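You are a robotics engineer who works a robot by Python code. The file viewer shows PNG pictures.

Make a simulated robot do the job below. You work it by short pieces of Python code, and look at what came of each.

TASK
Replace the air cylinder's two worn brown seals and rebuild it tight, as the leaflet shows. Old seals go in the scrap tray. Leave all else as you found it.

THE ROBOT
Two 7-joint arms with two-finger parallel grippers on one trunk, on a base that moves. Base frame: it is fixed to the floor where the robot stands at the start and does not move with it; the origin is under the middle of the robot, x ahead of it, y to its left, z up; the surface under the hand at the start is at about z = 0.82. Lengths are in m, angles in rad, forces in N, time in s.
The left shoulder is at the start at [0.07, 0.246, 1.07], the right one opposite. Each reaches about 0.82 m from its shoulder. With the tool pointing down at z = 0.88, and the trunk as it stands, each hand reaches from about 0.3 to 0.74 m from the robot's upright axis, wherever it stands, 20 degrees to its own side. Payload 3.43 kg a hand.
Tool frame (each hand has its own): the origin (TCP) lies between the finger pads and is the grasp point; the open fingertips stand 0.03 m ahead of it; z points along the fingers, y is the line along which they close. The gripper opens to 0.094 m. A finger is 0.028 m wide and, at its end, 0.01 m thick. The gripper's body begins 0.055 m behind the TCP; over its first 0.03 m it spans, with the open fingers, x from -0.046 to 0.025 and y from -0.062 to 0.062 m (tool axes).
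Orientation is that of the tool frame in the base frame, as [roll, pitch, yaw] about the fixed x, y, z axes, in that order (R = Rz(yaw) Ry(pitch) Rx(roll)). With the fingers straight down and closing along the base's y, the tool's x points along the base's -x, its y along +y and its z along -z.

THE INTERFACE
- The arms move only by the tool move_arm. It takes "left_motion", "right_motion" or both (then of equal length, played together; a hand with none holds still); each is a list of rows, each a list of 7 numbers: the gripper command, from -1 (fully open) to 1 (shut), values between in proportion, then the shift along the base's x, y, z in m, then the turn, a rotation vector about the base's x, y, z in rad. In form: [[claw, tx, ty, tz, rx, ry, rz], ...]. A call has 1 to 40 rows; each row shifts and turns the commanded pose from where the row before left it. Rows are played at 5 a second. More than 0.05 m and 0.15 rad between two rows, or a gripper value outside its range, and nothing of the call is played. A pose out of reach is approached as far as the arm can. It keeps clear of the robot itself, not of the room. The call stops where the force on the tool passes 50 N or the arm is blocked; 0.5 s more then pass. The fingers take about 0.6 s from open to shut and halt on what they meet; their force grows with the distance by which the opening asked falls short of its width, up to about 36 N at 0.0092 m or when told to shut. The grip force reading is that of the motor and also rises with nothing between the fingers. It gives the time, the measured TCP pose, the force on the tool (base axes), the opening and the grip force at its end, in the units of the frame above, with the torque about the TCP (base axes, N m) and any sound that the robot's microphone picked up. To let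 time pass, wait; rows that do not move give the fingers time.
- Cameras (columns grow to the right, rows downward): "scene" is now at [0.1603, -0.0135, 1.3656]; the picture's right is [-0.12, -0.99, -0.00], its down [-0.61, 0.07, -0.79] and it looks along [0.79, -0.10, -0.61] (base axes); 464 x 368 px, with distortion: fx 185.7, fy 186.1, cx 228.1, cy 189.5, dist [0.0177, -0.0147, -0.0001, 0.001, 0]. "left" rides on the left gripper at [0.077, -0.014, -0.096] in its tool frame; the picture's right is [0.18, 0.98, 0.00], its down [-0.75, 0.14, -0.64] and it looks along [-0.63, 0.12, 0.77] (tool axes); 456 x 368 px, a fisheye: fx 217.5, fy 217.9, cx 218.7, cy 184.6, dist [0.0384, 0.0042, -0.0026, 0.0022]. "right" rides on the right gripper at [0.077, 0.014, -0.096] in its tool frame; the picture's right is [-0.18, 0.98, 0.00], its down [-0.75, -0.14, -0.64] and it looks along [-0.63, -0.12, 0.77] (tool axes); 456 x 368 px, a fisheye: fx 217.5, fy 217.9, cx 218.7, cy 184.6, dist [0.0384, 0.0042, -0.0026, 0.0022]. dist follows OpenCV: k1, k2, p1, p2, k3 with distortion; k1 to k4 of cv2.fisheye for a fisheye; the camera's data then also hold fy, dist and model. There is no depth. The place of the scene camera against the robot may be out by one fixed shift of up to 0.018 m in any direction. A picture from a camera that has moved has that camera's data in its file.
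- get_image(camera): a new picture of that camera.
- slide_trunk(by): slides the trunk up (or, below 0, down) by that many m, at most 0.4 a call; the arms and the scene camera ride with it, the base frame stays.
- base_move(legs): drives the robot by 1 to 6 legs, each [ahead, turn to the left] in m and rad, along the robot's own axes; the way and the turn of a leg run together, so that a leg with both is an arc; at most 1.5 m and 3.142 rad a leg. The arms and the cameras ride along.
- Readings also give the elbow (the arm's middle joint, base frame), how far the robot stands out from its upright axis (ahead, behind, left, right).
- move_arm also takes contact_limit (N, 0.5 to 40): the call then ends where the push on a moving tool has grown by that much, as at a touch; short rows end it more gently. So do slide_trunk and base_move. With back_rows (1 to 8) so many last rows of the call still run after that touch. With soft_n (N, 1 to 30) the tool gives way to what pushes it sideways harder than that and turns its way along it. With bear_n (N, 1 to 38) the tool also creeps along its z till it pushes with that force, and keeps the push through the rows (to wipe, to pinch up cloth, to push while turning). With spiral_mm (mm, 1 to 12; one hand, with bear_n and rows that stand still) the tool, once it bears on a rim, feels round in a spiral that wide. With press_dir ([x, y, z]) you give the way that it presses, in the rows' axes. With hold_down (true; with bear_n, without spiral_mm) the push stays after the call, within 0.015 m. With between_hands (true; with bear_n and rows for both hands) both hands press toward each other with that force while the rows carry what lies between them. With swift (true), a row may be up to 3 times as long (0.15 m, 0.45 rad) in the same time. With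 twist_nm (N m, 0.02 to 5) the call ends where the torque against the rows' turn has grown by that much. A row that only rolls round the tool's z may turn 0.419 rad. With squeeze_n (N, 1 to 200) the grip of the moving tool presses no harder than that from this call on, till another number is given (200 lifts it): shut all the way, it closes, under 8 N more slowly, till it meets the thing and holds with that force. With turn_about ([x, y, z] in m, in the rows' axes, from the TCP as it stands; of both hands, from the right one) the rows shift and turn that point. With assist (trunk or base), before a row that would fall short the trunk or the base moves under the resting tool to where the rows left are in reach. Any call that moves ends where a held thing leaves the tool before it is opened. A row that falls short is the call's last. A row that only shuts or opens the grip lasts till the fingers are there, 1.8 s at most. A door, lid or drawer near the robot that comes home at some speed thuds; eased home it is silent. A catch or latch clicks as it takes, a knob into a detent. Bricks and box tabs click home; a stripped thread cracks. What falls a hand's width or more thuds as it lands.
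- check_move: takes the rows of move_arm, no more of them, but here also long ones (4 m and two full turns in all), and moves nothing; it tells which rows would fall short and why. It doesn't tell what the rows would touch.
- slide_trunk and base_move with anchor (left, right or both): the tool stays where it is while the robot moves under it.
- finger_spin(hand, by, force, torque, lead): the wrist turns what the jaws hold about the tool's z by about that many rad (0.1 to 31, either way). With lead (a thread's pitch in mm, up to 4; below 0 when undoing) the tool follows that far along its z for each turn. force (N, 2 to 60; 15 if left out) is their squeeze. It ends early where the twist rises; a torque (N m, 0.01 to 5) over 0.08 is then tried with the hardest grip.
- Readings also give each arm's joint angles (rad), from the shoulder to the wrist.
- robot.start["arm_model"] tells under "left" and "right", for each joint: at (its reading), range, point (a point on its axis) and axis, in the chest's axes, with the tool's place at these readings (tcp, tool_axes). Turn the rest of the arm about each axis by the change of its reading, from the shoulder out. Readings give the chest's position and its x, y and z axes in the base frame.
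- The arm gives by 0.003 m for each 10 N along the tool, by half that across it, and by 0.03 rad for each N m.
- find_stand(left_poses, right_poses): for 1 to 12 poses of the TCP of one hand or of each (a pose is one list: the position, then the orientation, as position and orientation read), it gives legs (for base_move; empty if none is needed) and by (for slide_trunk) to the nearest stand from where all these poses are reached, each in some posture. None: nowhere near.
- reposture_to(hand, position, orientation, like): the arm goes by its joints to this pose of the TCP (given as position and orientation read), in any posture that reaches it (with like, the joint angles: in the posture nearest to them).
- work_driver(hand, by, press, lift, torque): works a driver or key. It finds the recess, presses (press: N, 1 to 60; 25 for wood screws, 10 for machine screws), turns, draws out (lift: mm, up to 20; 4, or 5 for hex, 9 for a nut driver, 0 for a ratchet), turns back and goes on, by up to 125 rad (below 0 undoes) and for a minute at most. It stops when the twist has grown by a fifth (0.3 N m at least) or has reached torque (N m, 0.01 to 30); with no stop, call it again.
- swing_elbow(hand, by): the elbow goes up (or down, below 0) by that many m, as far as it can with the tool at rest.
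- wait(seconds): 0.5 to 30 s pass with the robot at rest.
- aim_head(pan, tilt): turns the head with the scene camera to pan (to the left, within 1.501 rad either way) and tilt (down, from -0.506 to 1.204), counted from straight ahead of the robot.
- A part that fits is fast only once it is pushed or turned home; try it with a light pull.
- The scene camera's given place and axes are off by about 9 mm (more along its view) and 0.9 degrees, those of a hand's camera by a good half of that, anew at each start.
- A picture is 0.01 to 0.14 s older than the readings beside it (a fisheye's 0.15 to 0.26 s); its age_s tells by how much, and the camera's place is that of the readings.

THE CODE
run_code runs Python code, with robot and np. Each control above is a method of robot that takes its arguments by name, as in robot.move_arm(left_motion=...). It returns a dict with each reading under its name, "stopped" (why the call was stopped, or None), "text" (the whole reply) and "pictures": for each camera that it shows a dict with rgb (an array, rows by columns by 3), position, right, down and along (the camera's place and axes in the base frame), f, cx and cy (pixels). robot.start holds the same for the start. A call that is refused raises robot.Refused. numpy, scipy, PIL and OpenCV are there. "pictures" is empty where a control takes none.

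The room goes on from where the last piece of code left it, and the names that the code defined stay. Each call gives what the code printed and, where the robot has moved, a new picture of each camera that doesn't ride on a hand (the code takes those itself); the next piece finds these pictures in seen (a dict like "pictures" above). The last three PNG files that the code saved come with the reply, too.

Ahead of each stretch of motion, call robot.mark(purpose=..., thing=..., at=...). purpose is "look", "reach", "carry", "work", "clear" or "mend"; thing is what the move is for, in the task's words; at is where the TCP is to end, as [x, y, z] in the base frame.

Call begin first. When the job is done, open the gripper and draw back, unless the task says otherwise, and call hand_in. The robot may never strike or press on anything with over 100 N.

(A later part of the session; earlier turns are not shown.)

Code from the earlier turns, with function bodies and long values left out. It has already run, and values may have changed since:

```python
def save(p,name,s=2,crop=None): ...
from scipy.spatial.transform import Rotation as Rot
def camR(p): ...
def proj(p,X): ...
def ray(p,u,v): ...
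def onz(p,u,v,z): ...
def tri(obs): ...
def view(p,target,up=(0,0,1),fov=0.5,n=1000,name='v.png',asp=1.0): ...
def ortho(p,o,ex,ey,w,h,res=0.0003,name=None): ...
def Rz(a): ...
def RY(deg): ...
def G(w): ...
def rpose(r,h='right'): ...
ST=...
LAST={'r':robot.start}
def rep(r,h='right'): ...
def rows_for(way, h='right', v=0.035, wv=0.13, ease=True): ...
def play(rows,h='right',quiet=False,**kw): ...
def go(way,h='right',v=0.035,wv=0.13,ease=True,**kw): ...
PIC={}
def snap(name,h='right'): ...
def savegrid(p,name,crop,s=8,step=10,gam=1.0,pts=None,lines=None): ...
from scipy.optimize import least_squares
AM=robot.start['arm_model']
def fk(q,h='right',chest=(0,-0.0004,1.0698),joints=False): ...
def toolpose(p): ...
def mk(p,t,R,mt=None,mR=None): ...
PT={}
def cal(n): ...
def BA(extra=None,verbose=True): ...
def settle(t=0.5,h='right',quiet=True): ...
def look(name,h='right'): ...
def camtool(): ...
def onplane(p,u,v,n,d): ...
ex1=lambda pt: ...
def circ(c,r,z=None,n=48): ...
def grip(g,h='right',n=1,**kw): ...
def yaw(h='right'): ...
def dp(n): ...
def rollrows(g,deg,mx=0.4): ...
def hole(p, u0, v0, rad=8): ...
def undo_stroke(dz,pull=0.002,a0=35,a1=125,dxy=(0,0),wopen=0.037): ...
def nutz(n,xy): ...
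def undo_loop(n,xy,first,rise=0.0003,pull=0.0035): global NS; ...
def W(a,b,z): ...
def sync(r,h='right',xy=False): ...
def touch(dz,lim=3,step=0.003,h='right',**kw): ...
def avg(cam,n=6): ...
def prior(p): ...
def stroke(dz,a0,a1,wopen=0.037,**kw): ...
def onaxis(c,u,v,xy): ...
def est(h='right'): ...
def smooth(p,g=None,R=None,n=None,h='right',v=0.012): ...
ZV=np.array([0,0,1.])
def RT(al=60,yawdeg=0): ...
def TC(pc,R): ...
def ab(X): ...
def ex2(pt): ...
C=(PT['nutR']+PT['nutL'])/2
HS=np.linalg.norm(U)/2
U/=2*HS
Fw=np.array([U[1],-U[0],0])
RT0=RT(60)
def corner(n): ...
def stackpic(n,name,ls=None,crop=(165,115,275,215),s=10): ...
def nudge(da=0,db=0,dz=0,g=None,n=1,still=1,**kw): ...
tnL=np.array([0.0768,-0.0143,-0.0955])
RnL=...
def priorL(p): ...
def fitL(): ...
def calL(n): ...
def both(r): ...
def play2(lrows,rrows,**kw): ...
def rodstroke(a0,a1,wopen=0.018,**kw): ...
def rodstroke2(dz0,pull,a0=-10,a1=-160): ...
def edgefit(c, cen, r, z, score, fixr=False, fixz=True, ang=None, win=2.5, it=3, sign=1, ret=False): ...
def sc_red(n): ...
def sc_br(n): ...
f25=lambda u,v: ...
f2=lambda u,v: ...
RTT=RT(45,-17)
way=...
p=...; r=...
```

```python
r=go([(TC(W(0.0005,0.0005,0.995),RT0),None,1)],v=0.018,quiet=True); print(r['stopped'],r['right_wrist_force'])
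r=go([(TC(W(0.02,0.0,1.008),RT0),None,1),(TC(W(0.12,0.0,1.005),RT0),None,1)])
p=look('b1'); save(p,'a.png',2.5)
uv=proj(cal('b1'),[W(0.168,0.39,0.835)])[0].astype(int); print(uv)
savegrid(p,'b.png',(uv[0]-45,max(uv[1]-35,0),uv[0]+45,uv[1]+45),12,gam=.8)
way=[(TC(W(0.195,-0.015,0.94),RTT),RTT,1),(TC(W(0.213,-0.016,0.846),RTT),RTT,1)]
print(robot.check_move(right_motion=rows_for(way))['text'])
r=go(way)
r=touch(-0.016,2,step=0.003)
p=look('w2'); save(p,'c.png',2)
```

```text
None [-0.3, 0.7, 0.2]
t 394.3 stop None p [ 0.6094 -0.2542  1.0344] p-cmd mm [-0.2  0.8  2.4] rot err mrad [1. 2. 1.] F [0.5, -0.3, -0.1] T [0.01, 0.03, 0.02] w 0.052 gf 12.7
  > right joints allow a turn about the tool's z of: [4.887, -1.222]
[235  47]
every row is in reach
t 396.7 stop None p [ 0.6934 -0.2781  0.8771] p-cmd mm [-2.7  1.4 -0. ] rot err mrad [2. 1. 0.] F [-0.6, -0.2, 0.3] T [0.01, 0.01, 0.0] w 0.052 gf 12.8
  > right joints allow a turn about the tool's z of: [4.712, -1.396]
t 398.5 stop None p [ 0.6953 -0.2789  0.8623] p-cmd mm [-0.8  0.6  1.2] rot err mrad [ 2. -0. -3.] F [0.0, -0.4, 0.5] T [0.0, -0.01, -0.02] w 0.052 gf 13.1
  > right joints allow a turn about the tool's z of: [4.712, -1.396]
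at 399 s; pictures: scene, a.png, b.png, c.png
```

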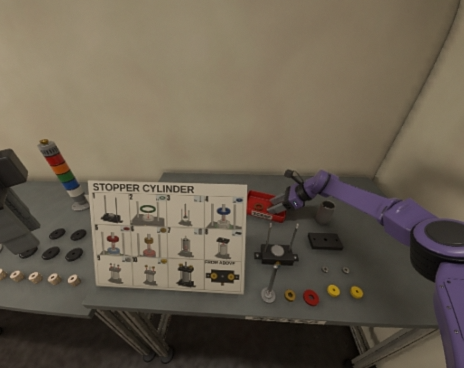

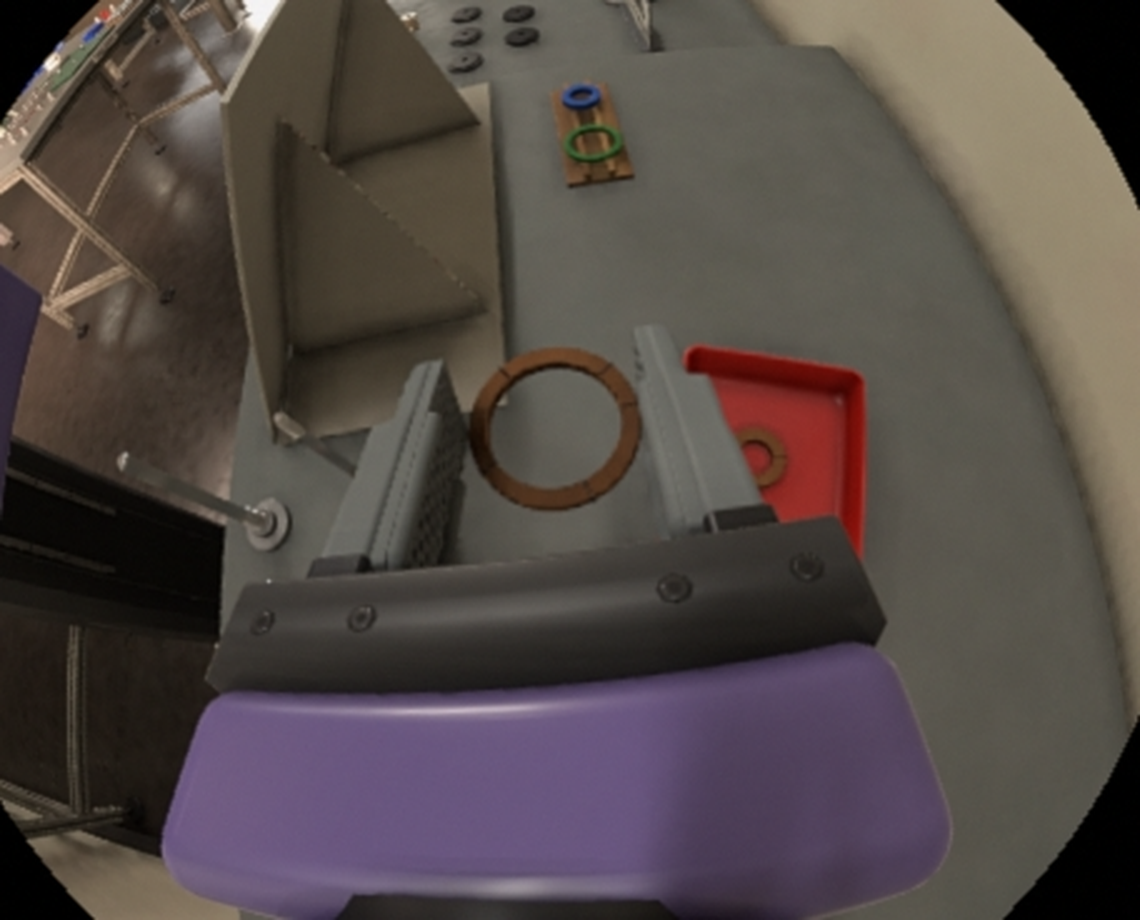

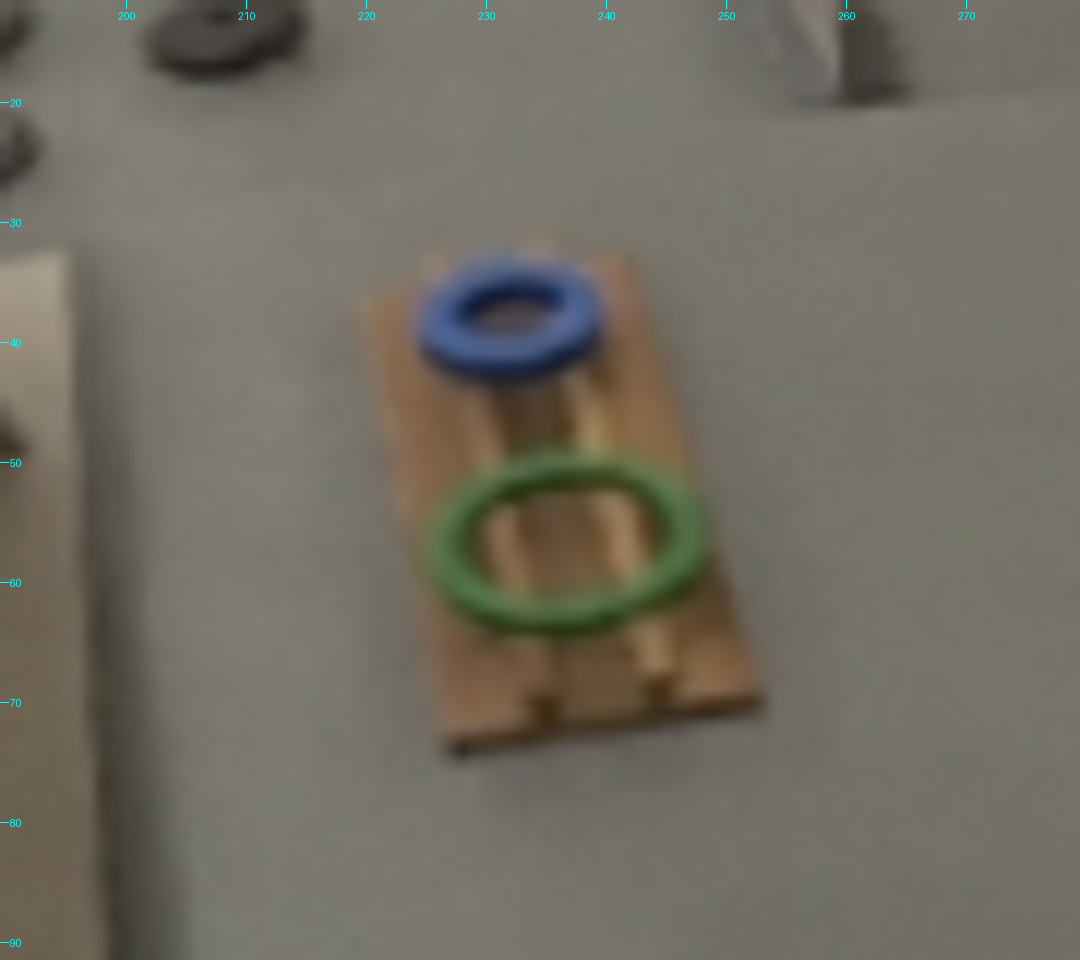

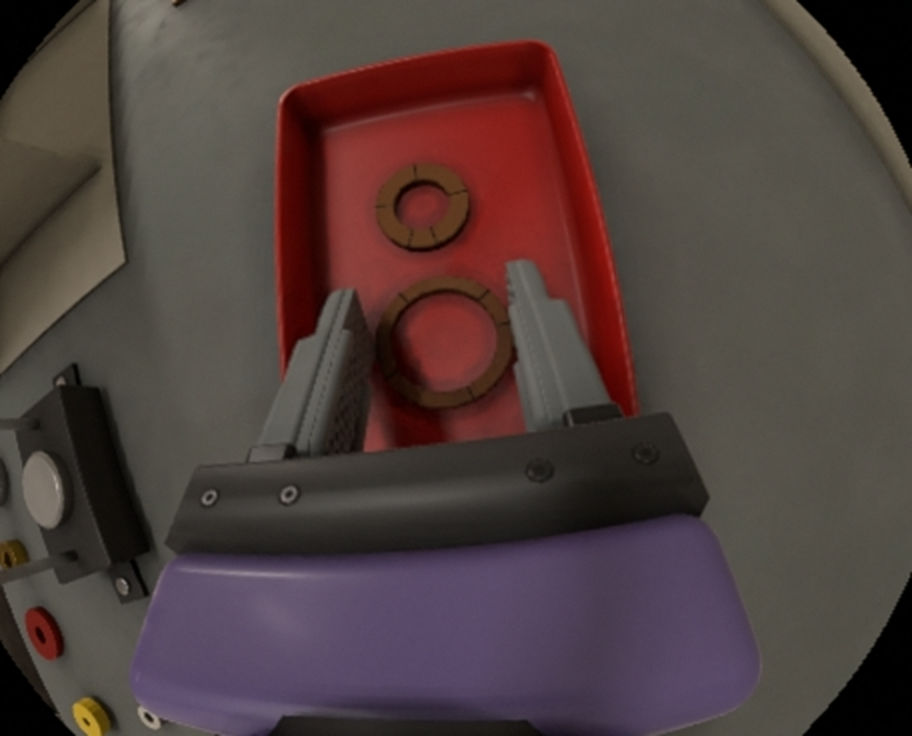

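```python
GRN,e=tri([(cal('r0'),380.6,137.4),(cal('b1'),236.7,56.3)]); print('green',ab(GRN),e)
BLU,e=tri([(cal('r0'),399.5,139.8),(cal('b1'),232.0,37.3)]); print('blue',ab(BLU),e)
for uv in [(227,74),(253.3,70),(219.5,36.5),(242,32.3)]: print('board',ab(onz(cal('b1'),*uv,0.823)))
print('leaflet TR',ab(tri([(cal('r0'),383.2,123),(calL('l0'),61,129.3)])[0]), ab(onz(cal('b1'),195.3,32.5,0.822)))
save(PIC['r2b'],'a.png',2.5); savegrid(PIC['r2b'],'a.png',(300,0,456,230),5,gam=.5)
savegrid(PIC['r4'],'b.png',(290,10,456,260),5,gam=.5)
l=robot.get_image(camera='left')['pictures']['left']; save(l,'c.png',2)
print(robot.find_stand(right_poses=[list(TC(X,RT0))+list(Rot.from_matrix(RT0).as_euler('xyz')) for X in (GRN,BLU,W(0,0,0.85),W(-0.12,0.04,0.85))]))
```

```text
green [0.1647 0.353  0.836 ] [array([0., 0.]), array([-0. ,  0.1])]
blue [0.1644 0.4355 0.8365] [array([0.1, 0.2]), array([-0.1,  0.3])]
board [0.1361 0.3115 0.823 ]
board [0.1949 0.312  0.823 ]
board [0.1343 0.4724 0.823 ]
board [0.1955 0.4762 0.823 ]
leaflet TR [0.0288 0.1049 1.0848] [0.0691 0.522  0.822 ]
{'stopped': None, 'text': 'legs: [[0.0, 0.785], [0.2121, 0.0], [0.0, -0.785]]\nby: 0.0', 'legs': [[0.0, 0.785], [0.2121, 0.0], [0.0, -0.785]], 'by': 0.0, 'pictures': {}}
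at 399 s; pictures: scene, a.png, b.png, c.png
```

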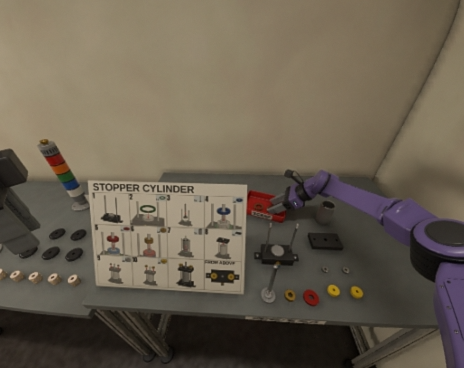

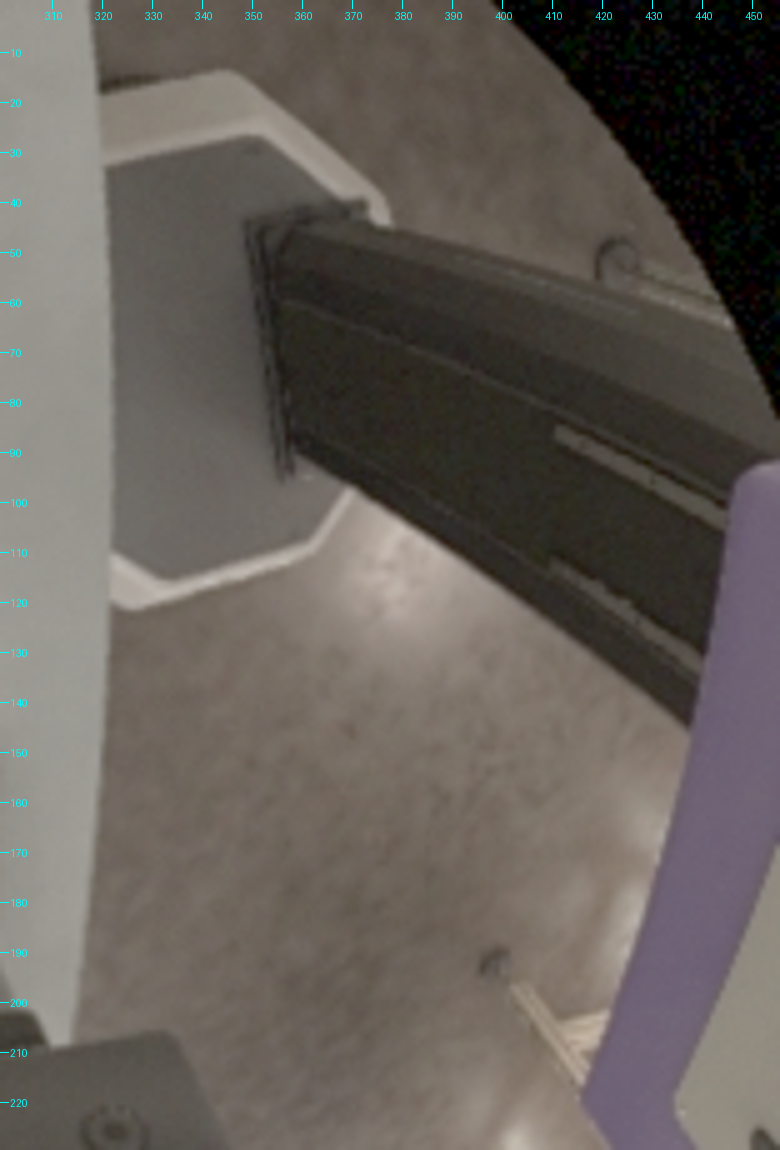

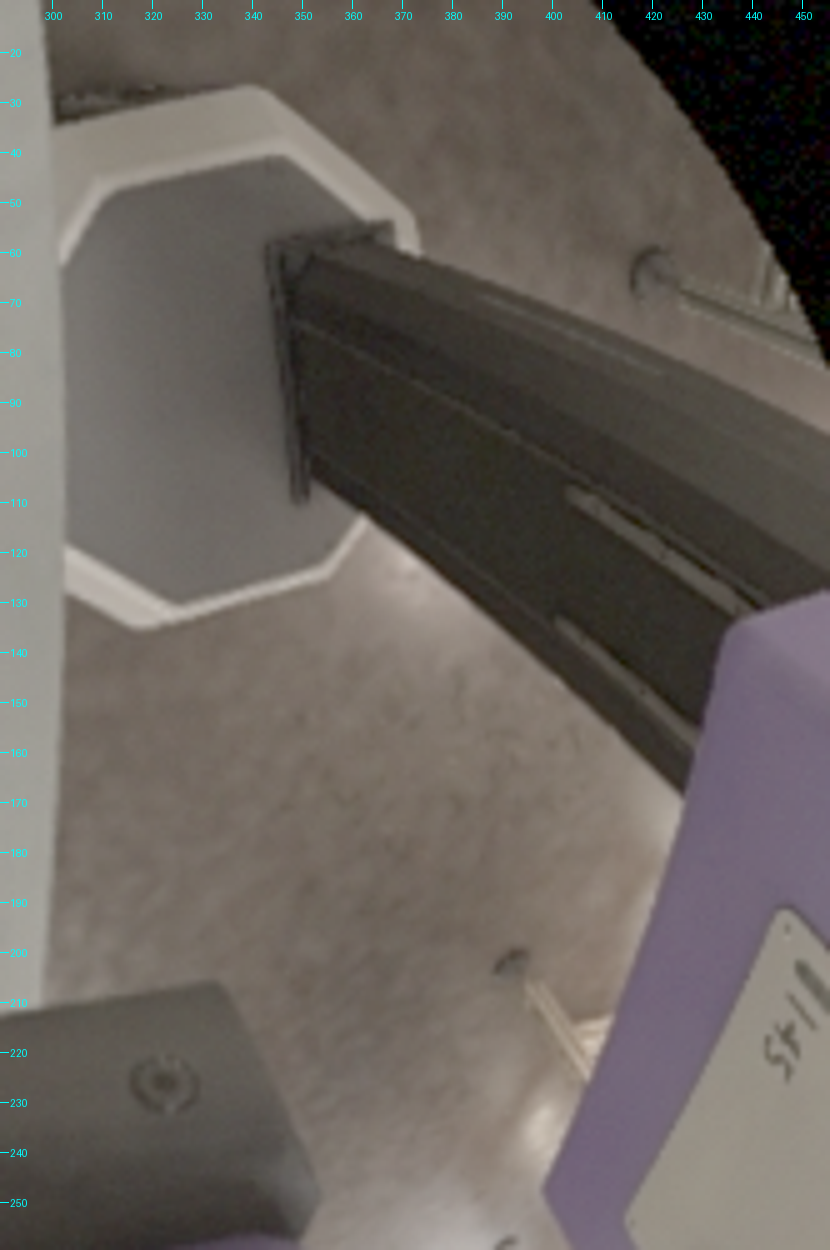

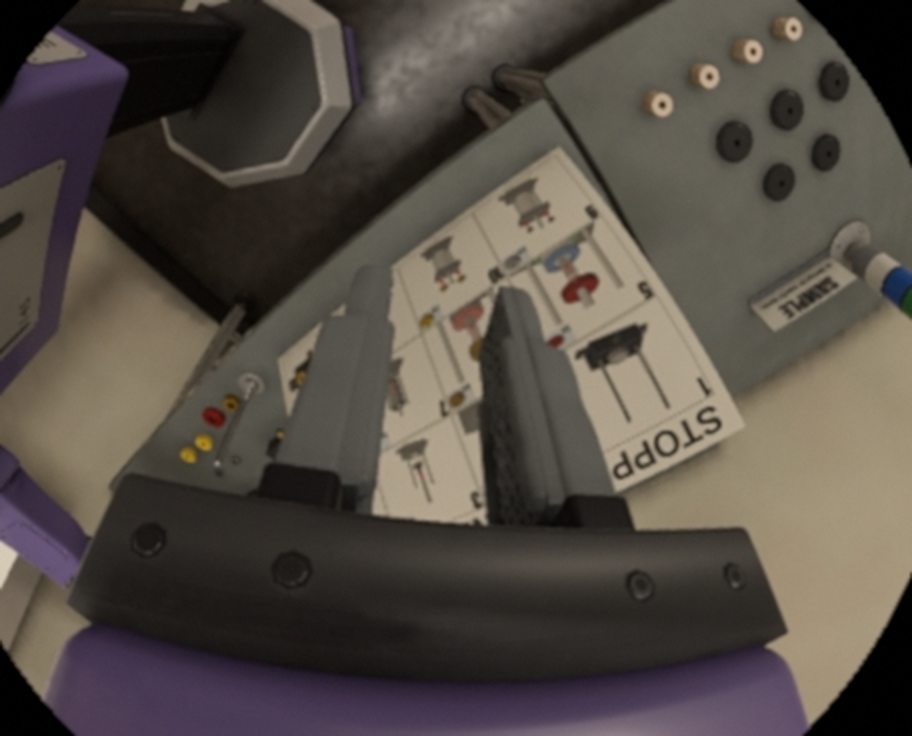

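```python
for a_,b_ in [((416,219.5),(398,247.5)),((446.5,94),(435,134))]:
    print('chest',tri([(cal('r2b'),*a_),(cal('r4'),*b_)]))
l['read']=rpose(LAST['r'],'left'); l['q']=LAST['r']['left_joint angles']; PIC['lp']=dict(l); clp=calL('lp')
for uv in [(472,97),(505,78),(240,312)]: X=onz(clp,*f2(*uv),0.0); print('leg foot',np.round(X,3),ab(X))
for uv in [(352,110),(303,175),(232,186),(345,22),(358,100)]: print('base',np.round(onz(clp,*f2(*uv),0.15),3))
for uv in [(543,98),(112,485)]: X=onz(clp,*f2(*uv),0.82); print('table',np.round(X,3),ab(X))
print('chest ray',[np.round(onplane(clp,*f2(127,75),[0,1,0],y),3) for y in (0.1,0.12,0.14)])
RNG=np.array(AM['right']['range'])
def stand(a,b,hd):
    P=W(a,b,0); th=np.radians(hd)+np.arctan2(Fw[1],Fw[0]); return P,th
def ik_all(P,th,zc,pt,Rt,h='right',n=60,seed=0,q0=None):
    Rb=Rz(th); pl=Rb.T@(pt-P); Rl=Rb.T@Rt; ch=(0,0,zc); out=[]; rg=np.random.default_rng(seed); rn=np.array(AM[h]['range'])
    for i in range(n):
        q=rg.uniform(rn[:,0]+.1,rn[:,1]-.1) if q0 is None else np.clip(q0+rg.normal(0,0.5,7),rn[:,0]+.05,rn[:,1]-.05)
        def res(q):
            p,R=fk(q,h,ch); return np.r_[(p-pl)*5,Rot.from_matrix(R@Rl.T).as_rotvec()]
        s=least_squares(res,q,bounds=(rn[:,0]+.03,rn[:,1]-.03),max_nfev=40)
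        if s.cost<1e-7:
            J=fk(s.x,h,ch,True)@Rb.T+P; out.append((s.x,J))
    return out
def leafd(X):
    # distance to the leaflet's face (a from -0.122 at z .82 to .029 at z 1.085; b .105...53)
    q=np.array([ab(x) for x in X]); A=np.array([-0.122,0.82]); B=np.array([0.029,1.085]); d=B-A
    t=np.clip((q[:,[0,2]]-A)@d/(d@d),0,1); e=np.linalg.norm(q[:,[0,2]]-A-t[:,None]*d,axis=1)
    return np.hypot(e,np.maximum(0,np.maximum(0.105-q[:,1],q[:,1]-0.53))).min()
def seg(a,b,n=15): return a+np.linspace(0,1,n)[:,None]*(b-a)
qn=np.array(LAST['r']['right_joint angles'])
import time; t0=time.time()
P,th=stand(-0.37,0.2,45)
for nm,X in (('blue',BLU),('cyl',W(0,0,0.85)),('pis',W(-0.12,0.04,0.86))):
    S_=ik_all(P,th,1.25,TC(X,RT0),RT0,n=14,q0=qn); print(nm)
    for q,J in sorted(S_,key=lambda s:-s[1][3][2]): print(np.round(q,2),'elbow',np.round(ab(J[3]),2),'leaf',round(leafd(np.r_[seg(J[3],J[5]),seg(J[1],J[3])]),3))
print(time.time()-t0)
```

```text
chest (array([0.12619785, 0.16000523, 0.90987302]), [array([-0.3, -0.2]), array([0.3, 0.2])])
chest (array([ 0.12414346, -0.16349683,  0.90418997]), [array([-0., -0.]), array([0., 0.])])
leg foot [0.47  0.292 0.   ] [-0.1198  0.4916  0.    ]
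leg foot [0.499 0.391 0.   ] [-0.1096  0.5944  0.    ]
leg foot [ 0.301 -0.744  0.   ] [-0.0912 -0.5578  0.    ]
base [0.253 0.088 0.15 ]
base [ 0.248 -0.124  0.15 ]
base [ 0.099 -0.265  0.15 ]
base [0.11  0.247 0.15 ]
base [0.25  0.116 0.15 ]
table [0.429 0.346 0.82 ] [-0.17   0.537  0.82 ]
table [ 0.239 -0.684  0.82 ] [-0.1638 -0.5097  0.82  ]
chest ray [array([0.043, 0.1  , 0.769]), array([0.071, 0.12 , 0.817]), array([0.1  , 0.14 , 0.864])]
blue
[ 1.3   1.07  1.03  1.68  1.28 -0.26  0.13] elbow [0.13 0.01 1.19] leaf 0.117
[ 1.19  1.09  1.17  1.68  1.1  -0.2   0.22] elbow [0.13 0.   1.18] leaf 0.113
[ 1.08  1.11  1.31  1.68  0.88 -0.16  0.38] elbow [ 0.12 -0.01  1.17] leaf 0.11
[ 0.77  1.12  1.69  1.68  2.83  0.12 -1.83] elbow [ 0.11 -0.02  1.14] leaf 0.102
[ 0.77  1.12  1.69  1.68  2.83  0.12 -1.83] elbow [ 0.11 -0.02  1.14] leaf 0.102
[ 0.77  1.12  1.7   1.68  2.83  0.12 -1.83] elbow [ 0.11 -0.02  1.14] leaf 0.102
[ 0.76  1.12  1.7   1.68  2.81  0.12 -1.81] elbow [ 0.11 -0.02  1.14] leaf 0.102
[ 0.75  1.12  1.72  1.68  2.76  0.12 -1.77] elbow [ 0.1  -0.02  1.14] leaf 0.102
[ 0.72  1.12  1.75  1.68  2.65  0.13 -1.68] elbow [ 0.1  -0.03  1.14] leaf 0.101
[ 0.7   1.11  1.78  1.68  2.57  0.13 -1.6 ] elbow [ 0.1  -0.03  1.14] leaf 0.101
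cyl
[ 1.01  2.13  0.67  1.92  0.56 -1.09  0.47] elbow [-0.06 -0.2   1.3 ] leaf 0.243
[ 1.2   2.27  0.62  1.92  0.29 -1.07  0.66] elbow [-0.1  -0.21  1.29] leaf 0.243
[ 1.27  2.34  0.61  1.92  2.75  1.07 -2.97] elbow [-0.12 -0.21  1.28] leaf 0.243
[ 1.27  2.34  0.61  1.92  2.75  1.07 -2.97] elbow [-0.12 -0.21  1.28] leaf 0.243
[ 1.3   2.37  0.61  1.92  2.68  1.08 -2.92] elbow [-0.13 -0.21  1.28] leaf 0.243
[ 1.44  2.52  0.63  1.92  2.43  1.13 -2.76] elbow [-0.18 -0.21  1.26] leaf 0.243
[ 1.44  2.52  0.63  1.92  2.41  1.13 -2.75] elbow [-0.18 -0.21  1.25] leaf 0.243
pis
[ 0.9   2.04  0.43  2.17  0.8  -1.   -0.1 ] elbow [-0.04 -0.19  1.3 ] leaf 0.243
[ 0.73  1.92  0.52  2.17  1.   -1.08 -0.2 ] elbow [-0.   -0.17  1.3 ] leaf 0.24
[ 0.62  1.86  0.6   2.17  1.08 -1.13 -0.24] elbow [ 0.01 -0.17  1.29] leaf 0.238
[ 0.23  1.76  0.93  2.17  1.25 -1.24 -0.3 ] elbow [ 0.04 -0.15  1.28] leaf 0.231
8.112207174301147
at 399 s; pictures: none, as the robot has not moved
```

```python
def leafq(q):
    A=np.array([-0.122,0.82]); B=np.array([0.029,1.085]); d=B-A
    t=np.clip((q[:,[0,2]]-A)@d/(d@d),0,1); e=np.linalg.norm(q[:,[0,2]]-A-t[:,None]*d,axis=1)
    return np.hypot(e,np.maximum(0,np.maximum(0.105-q[:,1],q[:,1]-0.53))).min()
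def elbows(S,Wr,sw):
    d=Wr-S; D=np.linalg.norm(d); d=d/D; x=(0.291**2-0.336**2+D*D)/(2*D); rr=np.sqrt(max(0.291**2-x*x,0))
    up=ZV-d*d[2]; up/=np.linalg.norm(up); rt=np.cross(d,up)
    return [S+x*d+rr*(np.cos(s)*up+np.sin(s)*rt) for s in np.radians(sw)],D
def wr(a,b,z,al=60): 
    s,c_=np.sin(np.radians(al)),np.cos(np.radians(al)); return np.array([a,b+0.0137*c_-0.2203*s,z+0.0137*s+0.2203*c_])
sw=[0,30,60,90,120]
for a0,b0,hd,zc in [(-0.38,0.145,11,1.07),(-0.38,0.145,11,1.15),(-0.36,0.16,20,1.10),(-0.36,0.16,20,1.2),(-0.34,0.17,20,1.2),(-0.35,0.18,28,1.15),(-0.35,0.18,28,1.25),(-0.33,0.17,30,1.25),(-0.37,0.2,45,1.25),(-0.37,0.2,45,1.15),(-0.40,0.18,45,1.15)]:
    h=np.radians(hd); fw=np.array([np.cos(h),np.sin(h),0]); lf=np.array([-np.sin(h),np.cos(h),0]); O=np.array([a0,b0,zc])
    S=O+0.07*fw-0.246*lf; SL=O+0.07*fw+0.246*lf
    Wb=wr(0.1644,0.4355,0.834); E,D=elbows(S,Wb,sw)
    cl=[round(leafq(np.r_[seg(S,e),seg(e,Wb)]),3) for e in E]
    Wg=wr(0.1644,0.353,0.834); E2,_=elbows(S,Wg,sw); cg=[round(leafq(np.r_[seg(S,e),seg(e,Wg)]),3) for e in E2]
    print((a0,b0,hd,zc),'S',np.round(S[:2],2),'Dblue %.2f'%D,np.array(cl),np.array(cg),'Dcyl %.2f'%np.linalg.norm(wr(0,0,1.025)-S),'Dpis %.2f %.2f'%(np.linalg.norm(wr(-0.12,0.04,0.88)-S),np.linalg.norm(wr(-0.07,0.0,0.97)-S)),'Dleft %.2f'%np.linalg.norm(np.array([0,0,1.21])-SL),'leg %.2f'%np.hypot(a0+0.12,b0-0.49))
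for q4 in (2.2,2.35,2.5):
    q=qn.copy(); q[3]=q4; J=fk(q,joints=True); print(q4,np.linalg.norm(J[5]-J[1]))
print(ab(LAST['r']['right_elbow']),ab(fk(qn,joints=True)[3]),ab(fk(qn,joints=True)[5]),ab(fk(qn,joints=True)[1]))
```

```text
(-0.38, 0.145, 11, 1.07) S [-0.26 -0.08] Dblue 0.56 [0.002 0.02  0.065 0.092 0.099] [0.022 0.067 0.108 0.13  0.135] Dcyl 0.29 Dpis 0.17 0.22 Dleft 0.55 leg 0.43
(-0.38, 0.145, 11, 1.15) S [-0.26 -0.08] Dblue 0.58 [0.014 0.023 0.045 0.068 0.071] [0.036 0.065 0.096 0.116 0.118] Dcyl 0.28 Dpis 0.22 0.23 Dleft 0.54 leg 0.43
(-0.36, 0.16, 20, 1.1) S [-0.21 -0.05] Dblue 0.50 [0.045 0.067 0.089 0.118 0.125] [0.058 0.086 0.12  0.142 0.145] Dcyl 0.26 Dpis 0.16 0.20 Dleft 0.57 leg 0.41
(-0.36, 0.16, 20, 1.2) S [-0.21 -0.05] Dblue 0.54 [0.058 0.077 0.079 0.089 0.091] [0.075 0.092 0.11  0.125 0.123] Dcyl 0.26 Dpis 0.24 0.22 Dleft 0.56 leg 0.41
(-0.34, 0.17, 20, 1.2) S [-0.19 -0.04] Dblue 0.52 [0.07  0.09  0.093 0.101 0.102] [0.085 0.102 0.118 0.131 0.129] Dcyl 0.25 Dpis 0.24 0.22 Dleft 0.56 leg 0.39
(-0.35, 0.18, 28, 1.15) S [-0.17 -0.  ] Dblue 0.47 [0.078 0.101 0.108 0.123 0.124] [0.089 0.107 0.125 0.141 0.139] Dcyl 0.25 Dpis 0.21 0.21 Dleft 0.59 leg 0.39
(-0.35, 0.18, 28, 1.25) S [-0.17 -0.  ] Dblue 0.52 [0.086 0.105 0.104 0.095 0.089] [0.101 0.114 0.118 0.123 0.117] Dcyl 0.27 Dpis 0.29 0.26 Dleft 0.59 leg 0.39
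(-0.33, 0.17, 30, 1.25) S [-0.15 -0.01] Dblue 0.50 [0.096 0.117 0.121 0.112 0.104] [0.11  0.125 0.13  0.133 0.126] Dcyl 0.25 Dpis 0.28 0.25 Dleft 0.57 leg 0.38
(-0.37, 0.2, 45, 1.25) S [-0.15  0.08] Dblue 0.46 [0.111 0.125 0.12  0.098 0.084] [0.121 0.126 0.119 0.114 0.101] Dcyl 0.32 Dpis 0.33 0.31 Dleft 0.65 leg 0.38
(-0.37, 0.2, 45, 1.15) S [-0.15  0.08] Dblue 0.41 [0.099 0.118 0.109 0.112 0.114] [0.109 0.115 0.12  0.13  0.124] Dcyl 0.30 Dpis 0.27 0.28 Dleft 0.65 leg 0.38
(-0.4, 0.18, 45, 1.15) S [-0.18  0.06] Dblue 0.44 [0.085 0.103 0.101 0.111 0.11 ] [0.095 0.103 0.113 0.126 0.123] Dcyl 0.30 Dpis 0.25 0.27 Dleft 0.66 leg 0.42
2.2 0.3384028024049255
2.35 0.2983223461668335
2.5 0.25673375419759237
[-0.1471 -0.2327  1.0822] [-0.1463 -0.2312  1.0791] [ 0.1695 -0.1554  0.9939] [-0.4118 -0.1121  1.0699]
at 399 s; pictures: none, as the robot has not moved
```

```python
robot.mark(purpose='clear',thing='worn O-ring',at=list(TC(W(0.02,-0.12,0.93),RT(60,-17))))
r=grip(G(0.064),quiet=True)
way=[(TC(W(0.205,-0.02,0.90),RTT),None,None),(TC(W(0.13,-0.07,0.95),RT(52,-17)),RT(52,-17),None),(TC(W(0.025,-0.12,0.94),RT(60,-17)),RT(60,-17),G(0.066))]
print(robot.check_move(right_motion=rows_for(way))['text'])
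r=go(way); print(r['right_joint angles'],ab(r['right_elbow']))
robot.mark(purpose='reach',thing='new green O-ring',at=list(TC(GRN,RT(60,20))))
r=robot.slide_trunk(by=0.17); print(r['text']); LAST['r']=r
```

```text
every row is in reach
t 402.5 stop None p [ 0.4861 -0.3524  0.9677] p-cmd mm [-2.3  0.8  0.7] rot err mrad [-5. -0. -1.] F [0.5, 0.1, 0.9] T [-0.01, 0.0, 0.01] w 0.0674 gf 0.0
  > right joints allow a turn about the tool's z of: [4.363, -1.571]
[2.196, 1.67, 0.963, 1.854, 2.103, 1.185, -1.477] [-0.3504 -0.3951  1.0559]
time: 405.3
left_position: [0.3801, 0.2498, 1.3415]
left_orientation: [3.141, -0.002, 2.097]
left_wrist_force: [-0.6, -0.2, 0.3]
left_wrist_torque: [0.0, 0.02, 0.01]
left_gripper_width: 0.0305
left_finger_force: 0.0
left_joint angles: [2.751, 0.956, 1.061, 1.852, 0.087, -2.409, 0.714]
left_elbow: [0.1582, 0.4683, 1.4119]
right_position: [0.4865, -0.3543, 1.1375]
right_orientation: [3.139, -1.043, 1.086]
right_wrist_force: [0.5, 0.4, -0.4]
right_wrist_torque: [0.01, 0.01, -0.05]
right_gripper_width: 0.0665
right_finger_force: 0.0
right_joint angles: [2.197, 1.669, 0.958, 1.854, 2.105, 1.182, -1.478]
right_elbow: [0.0795, -0.5367, 1.224]
trunk travel left (down, up): [-0.822, 0.018]
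robot x, y, heading: [-0.0003, 0.0033, 0.003]
stands out: [0.541, 0.272, 0.545, 0.6]
chest position: [-0.0002, 0.0, 1.2407]
chest axes: [[1.0, 0.0, -0.0004], [0.0, 1.0, 0.0001], [0.0004, -0.0001, 1.0]]
head pan, tilt: [-0.12, 0.656]
at 405 s; pictures: scene
```

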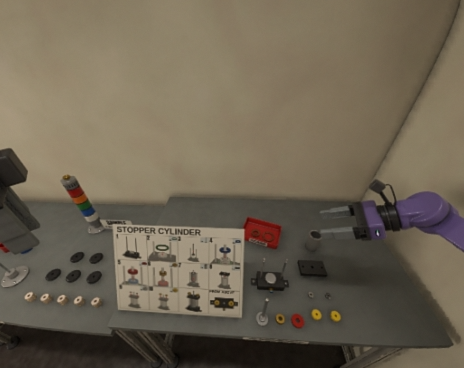

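```python
def chest(r): return np.array(r['chest position']),np.array(r['chest axes']).T
def carry_frame(r0,r1):
    p0,A0=chest(r0); p1,A1=chest(r1)
    y0=np.arctan2(A0[1,0],A0[0,0]); y1=np.arctan2(A1[1,0],A1[0,0]); D=Rz(y1-y0)
    for h in ST: ST[h]['p']=p1+D@(ST[h]['p']-p0); ST[h]['R']=D@ST[h]['R']
for h in ST: ST[h]['p']=ST[h]['p']+[0,0,0.17]
ra=LAST['r']
r=robot.base_move(legs=[[0.1486,0.65]]); print(r['text']); LAST['r']=r
r=settle(); carry_frame(ra,r); rep(r); rep(r,'left')
_snap=snap
def snap(name,h='right'):
    p=_snap(name,h); p['chest']=chest(LAST['r']); return p
def fkw(p,h='right'):
    if 'chest' not in p: t,R=fk(p['q'],h); return t+np.array([0.0006,0.0005,0.0002]),R
    t,R=fk(p['q'],h,(0,0,0)); c0,A=p['chest']; A=Rot.from_matrix(A).as_matrix()
    return c0+A@(t+np.array([0.0006,0.0005,0.0002])*(h=='right')),A@R
def prior(p):
    t,R=toolpose(p); t2,R2=fkw(p)
    return (t+p['read'][0]+t2)/3,Rot.from_matrix([R,p['read'][1],R2]).mean([0.45,0.25,0.3]).as_matrix()
def priorL(p):
    R=Rot.from_matrix(camR(p)).as_matrix()@RnL.T; t=p['position']-R@tnL; t2,R2=fkw(p,'left')
    return (t+t2+p['read'][0])/3, Rot.from_matrix([R,p['read'][1],R2]).mean([0.45,0.25,0.3]).as_matrix()
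def dp(n):
    p=PIC[n]; print(n,'cam',np.round((toolpose(p)[0]-p['cmd'][0])*1e3,1),np.round(Rot.from_matrix(toolpose(p)[1]@p['cmd'][1].T).as_rotvec()*1e3,1),'read',np.round((p['read'][0]-p['cmd'][0])*1e3,1),'fk',np.round((fkw(p)[0]-p['cmd'][0])*1e3,1))
p=snap('g0'); dp('g0'); print(corner('g0'),ab(r['chest position']),ab(r['right_elbow']))
savegrid(p,'a.png',(0,0,456,368),3,step=20,gam=.8,pts=proj(cal('g0'),[GRN,BLU,PT['lfB'],PT['nutL'],PT['nutR'],W(0.0288,0.1049,1.0848)]))
```

```text
time: 407.9
left_position: [0.2838, 0.4793, 1.342]
left_orientation: [-3.14, -0.001, 2.763]
left_wrist_force: [-1.0, 1.0, -0.3]
left_wrist_torque: [-0.02, -0.02, 0.0]
left_gripper_width: 0.0305
left_finger_force: 0.1
left_joint angles: [2.752, 0.958, 1.059, 1.852, 0.089, -2.41, 0.714]
left_elbow: [-0.0265, 0.5116, 1.4119]
right_position: [0.7411, 0.0709, 1.1381]
right_orientation: [3.139, -1.042, 1.753]
right_wrist_force: [-0.4, 1.2, 0.6]
right_wrist_torque: [0.02, -0.03, -0.04]
right_gripper_width: 0.0665
right_finger_force: 0.1
right_joint angles: [2.201, 1.67, 0.96, 1.857, 2.103, 1.183, -1.475]
right_elbow: [0.5334, -0.327, 1.2259]
trunk travel left (down, up): [-0.822, 0.018]
robot x, y, heading: [0.1431, 0.0484, 0.663]
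stands out: [0.541, 0.272, 0.545, 0.599]
chest position: [0.14, 0.0484, 1.2417]
chest axes: [[0.7871, 0.6168, -0.0009], [-0.6168, 0.7871, -0.0004], [0.0005, 0.0008, 1.0]]
head pan, tilt: [-0.12, 0.656]
t 408.4 stop None p [0.7409 0.0704 1.1382] p-cmd mm [-1.7 -0.7  0.2] rot err mrad [-3. -2.  2.] F [-0.8, 0.7, 0.0] T [-0.01, 0.0, -0.02] w 0.0665 gf 0.0
t 408.4 stop None p [0.2835 0.4781 1.3416] p-cmd mm [-1.7 -0.9  0.6] rot err mrad [-1.  2.  4.] F [-0.1, -0.1, -0.4] T [0.04, -0.01, 0.01] w 0.0305 gf 0.0
g0 cam [-2.1 -1.   0.1] [-3.7 -3.1  3.9] read [-1.7 -0.7  0.2] fk [-2.4 -0.4 -0.3]
[0.1808 0.3428 1.1109] [-0.3977  0.19    1.2417] [ 0.0587 -0.1044  1.2259]
at 408 s; pictures: scene, a.png
```

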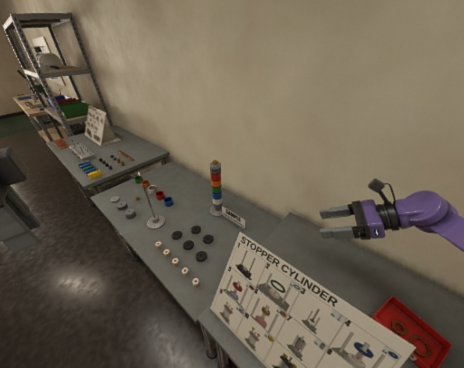

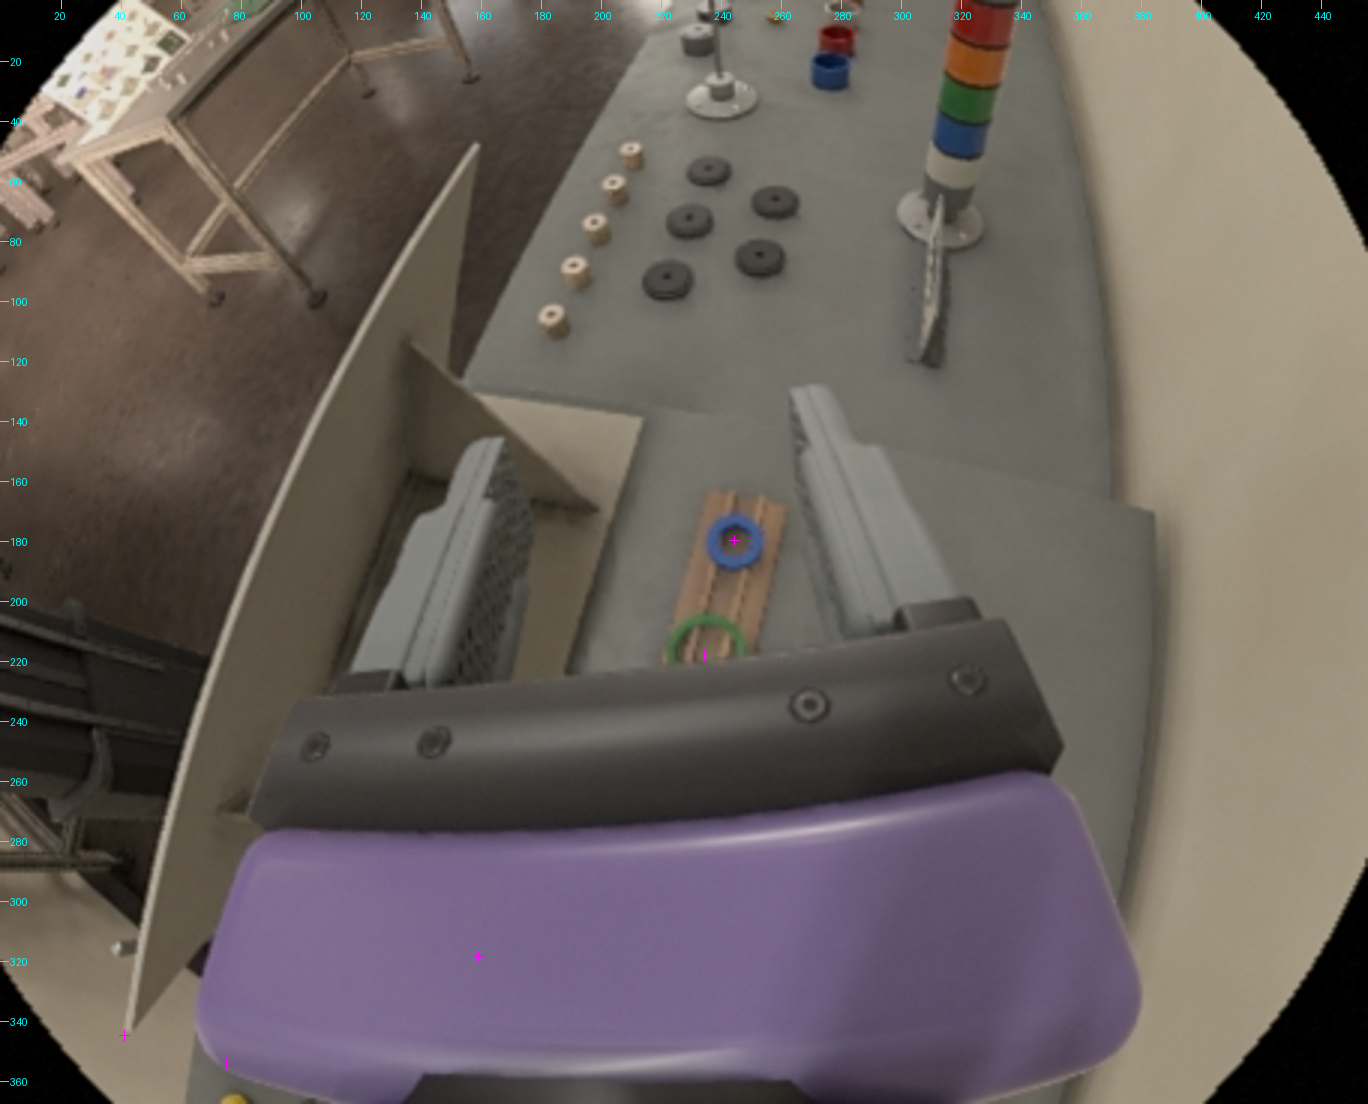

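```python
def armclear(r):
    c0,A=chest(r); J=fk(r['right_joint angles'],'right',(0,0,0),True)@A.T+c0
    pts=np.r_[seg(J[1],J[3]),seg(J[3],J[5]),seg(J[5],J[7])]
    tie=min(np.linalg.norm(pts-W(0,b,z),axis=1).min() for b,z in ((HS,0.98),(-HS,0.98),(0,1.008)))
    print('q',np.round(r['right_joint angles'],2),'elbow',ab(J[3]),'wrist',ab(J[5]),'leaf',round(leafd(pts),3),'rods',round(tie,3),'trunk',c0[2])
RB=RT(60,25); UB=Rz(np.radians(25))@U
way=[(TC(np.r_[GRN[:2],0.95]-0.02*UB,RB),RB,None)]
print(robot.check_move(right_motion=rows_for(way+[(TC(np.r_[GRN[:2],0.833],RB),None,None),(TC(np.r_[BLU[:2],0.833],RB),None,None)]))['text'])
r=go(way,v=0.03); armclear(r)
p=look('g1'); dp('g1'); savegrid(p,'a.png',(150,90,300,225),8,gam=.8,pts=proj(cal('g1'),[GRN,BLU]))
```

```text
every row is in reach
t 410.4 stop None p [0.7293 0.0624 0.9775] p-cmd mm [-3.6 -1.8  0.5] rot err mrad [-4. -2. -3.] F [0.0, -0.2, -0.4] T [0.0, 0.01, 0.04] w 0.0665 gf 0.1
  > right joints allow a turn about the tool's z of: [5.236, -0.873]
q [ 2.    1.5   0.64  1.71  2.57  0.95 -2.04] elbow [ 0.0791 -0.0756  1.2356] wrist [0.2478 0.1648 1.0728] leaf 0.163 rods 0.22 trunk 1.2417
g1 cam [-3.5 -3.2 -0.9] [-5.6 -2.7  0.4] read [-3.6 -1.8  0.8] fk [-3.7 -2.4 -0.1]
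at 411 s; pictures: scene, a.png
```

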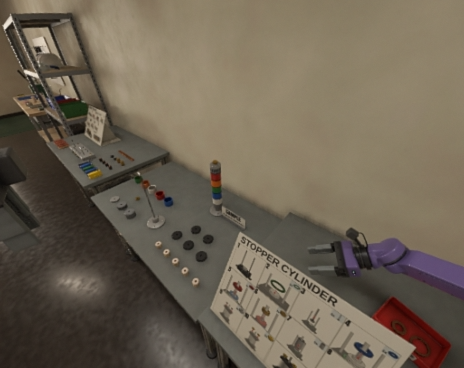

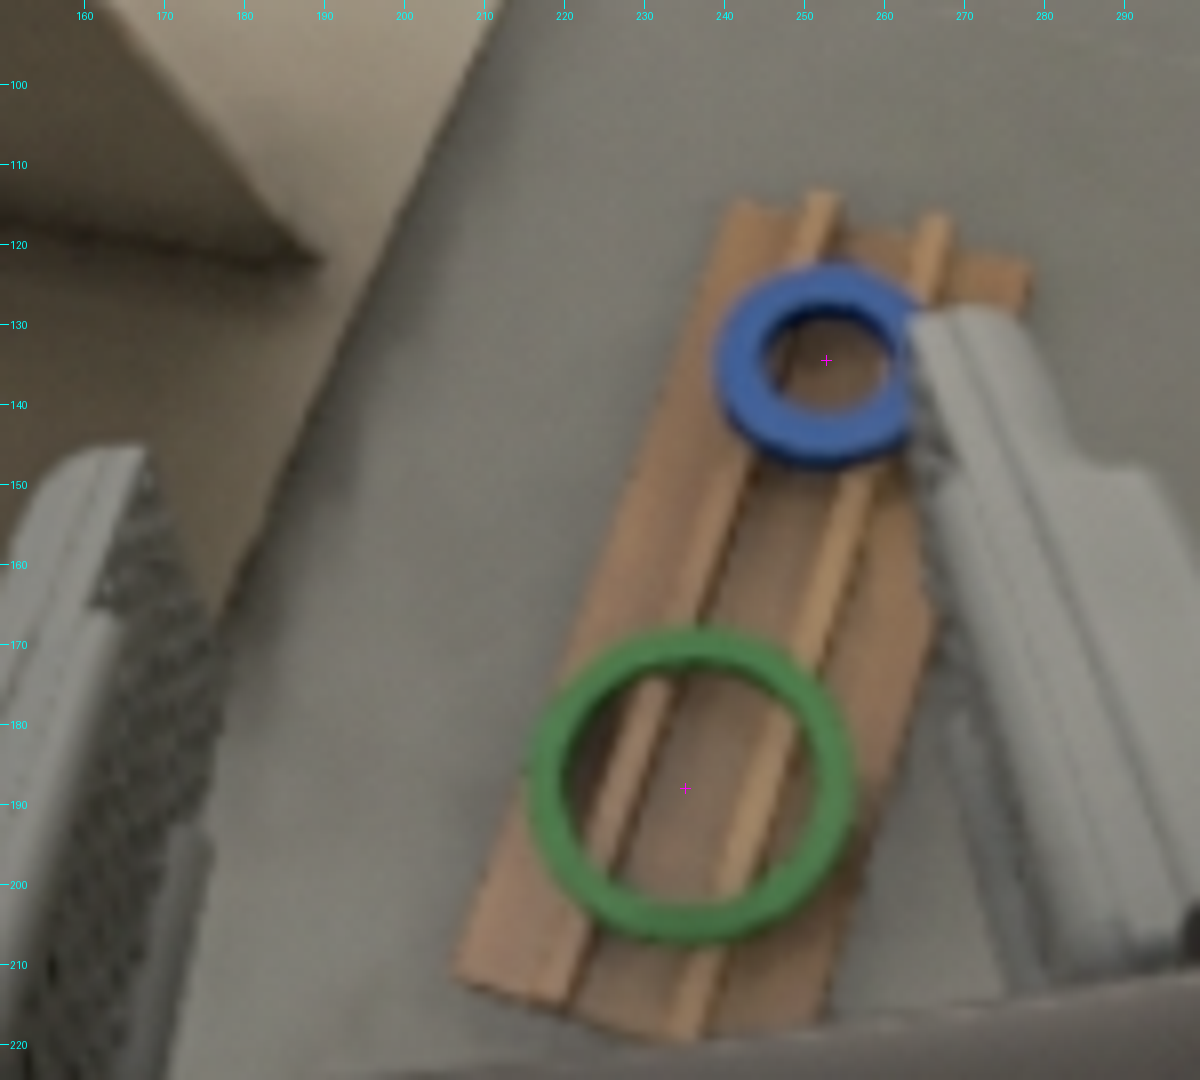

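```python
def sc_gr(n): a=PIC[n]['rgb'].astype(float); return a[...,1]-a[...,0]
def sc_bl(n): a=PIC[n]['rgb'].astype(float); return a[...,2]-a[...,0]
GRN,e=tri([(cal('r0'),380.6,137.4),(cal('b1'),236.7,56.3),(cal('g1'),235.8,187.4)]); print('green',ab(GRN),e)
BLU,e=tri([(cal('r0'),399.5,139.8),(cal('b1'),232.0,37.3),(cal('g1'),252.7,134.5),(cal('g0'),244,179.5)]); print('blue',ab(BLU),e)
X,e=tri([(cal('b1'),244.2,68),(cal('g1'),235.2,219.8)]); print('rail end',ab(X),e)
X,e=tri([(cal('b1'),226.8,73),(cal('g1'),205.8,211.2)]); print('board corner',ab(X),e)
x=edgefit(cal('g1'),GRN,0.0263,GRN[2],sc_gr('g1'))
ST['right']['p']=ST['right']['p']+np.array([-0.0015,-0.001,0])
r=go([(TC(np.r_[GRN[:2],0.856]-0.006*UB,RB),RB,G(0.064))],v=0.02); armclear(r)
p=look('g2'); dp('g2'); print(corner('g2')); savegrid(p,'a.png',(150,100,300,225),8,gam=.8,pts=proj(cal('g2'),[GRN,BLU]))
x=edgefit(cal('g2'),GRN,0.0263,GRN[2],sc_gr('g2'))
```

```text
green [0.165  0.3543 0.835 ] [array([0.1, 0. ]), array([0.1, 0.1]), array([-0. ,  0.1])]
blue [0.1642 0.4357 0.8365] [array([0.2, 0.1]), array([-0.2,  0.2]), array([ 0., -0.]), array([0.1, 0.2])]
rail end [0.1762 0.3152 0.8294] [array([0.3, 0. ]), array([-0.5, -0.3])]
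board corner [0.1357 0.3146 0.8235] [array([-0.2, -0. ]), array([0.3, 0.2])]
fit [0.1649 0.3547 0.835 ] r 0.0267 n 72 rms 0.19
t 413.0 stop None p [0.7267 0.0788 0.8832] p-cmd mm [-3.3 -0.2  0.2] rot err mrad [-4.  2.  2.] F [-0.7, 0.3, -0.1] T [0.01, -0.01, 0.01] w 0.0639 gf 0.0
  > right joints allow a turn about the tool's z of: [5.236, -0.698]
q [ 1.38  1.28  1.01  1.5   2.88  0.88 -2.36] elbow [ 0.1036 -0.0218  1.2057] wrist [0.2434 0.1815 0.978 ] leaf 0.141 rods 0.199 trunk 1.2417
g2 cam [-1.9 -0.3  0. ] [-5.   0.5  3.2] read [-3.3 -0.1  0.2] fk [-3.   0.4 -0.4]
[0.1648 0.3482 0.8559]
fit [0.1642 0.3543 0.835 ] r 0.027 n 72 rms 0.19
at 414 s; pictures: scene, a.png
```

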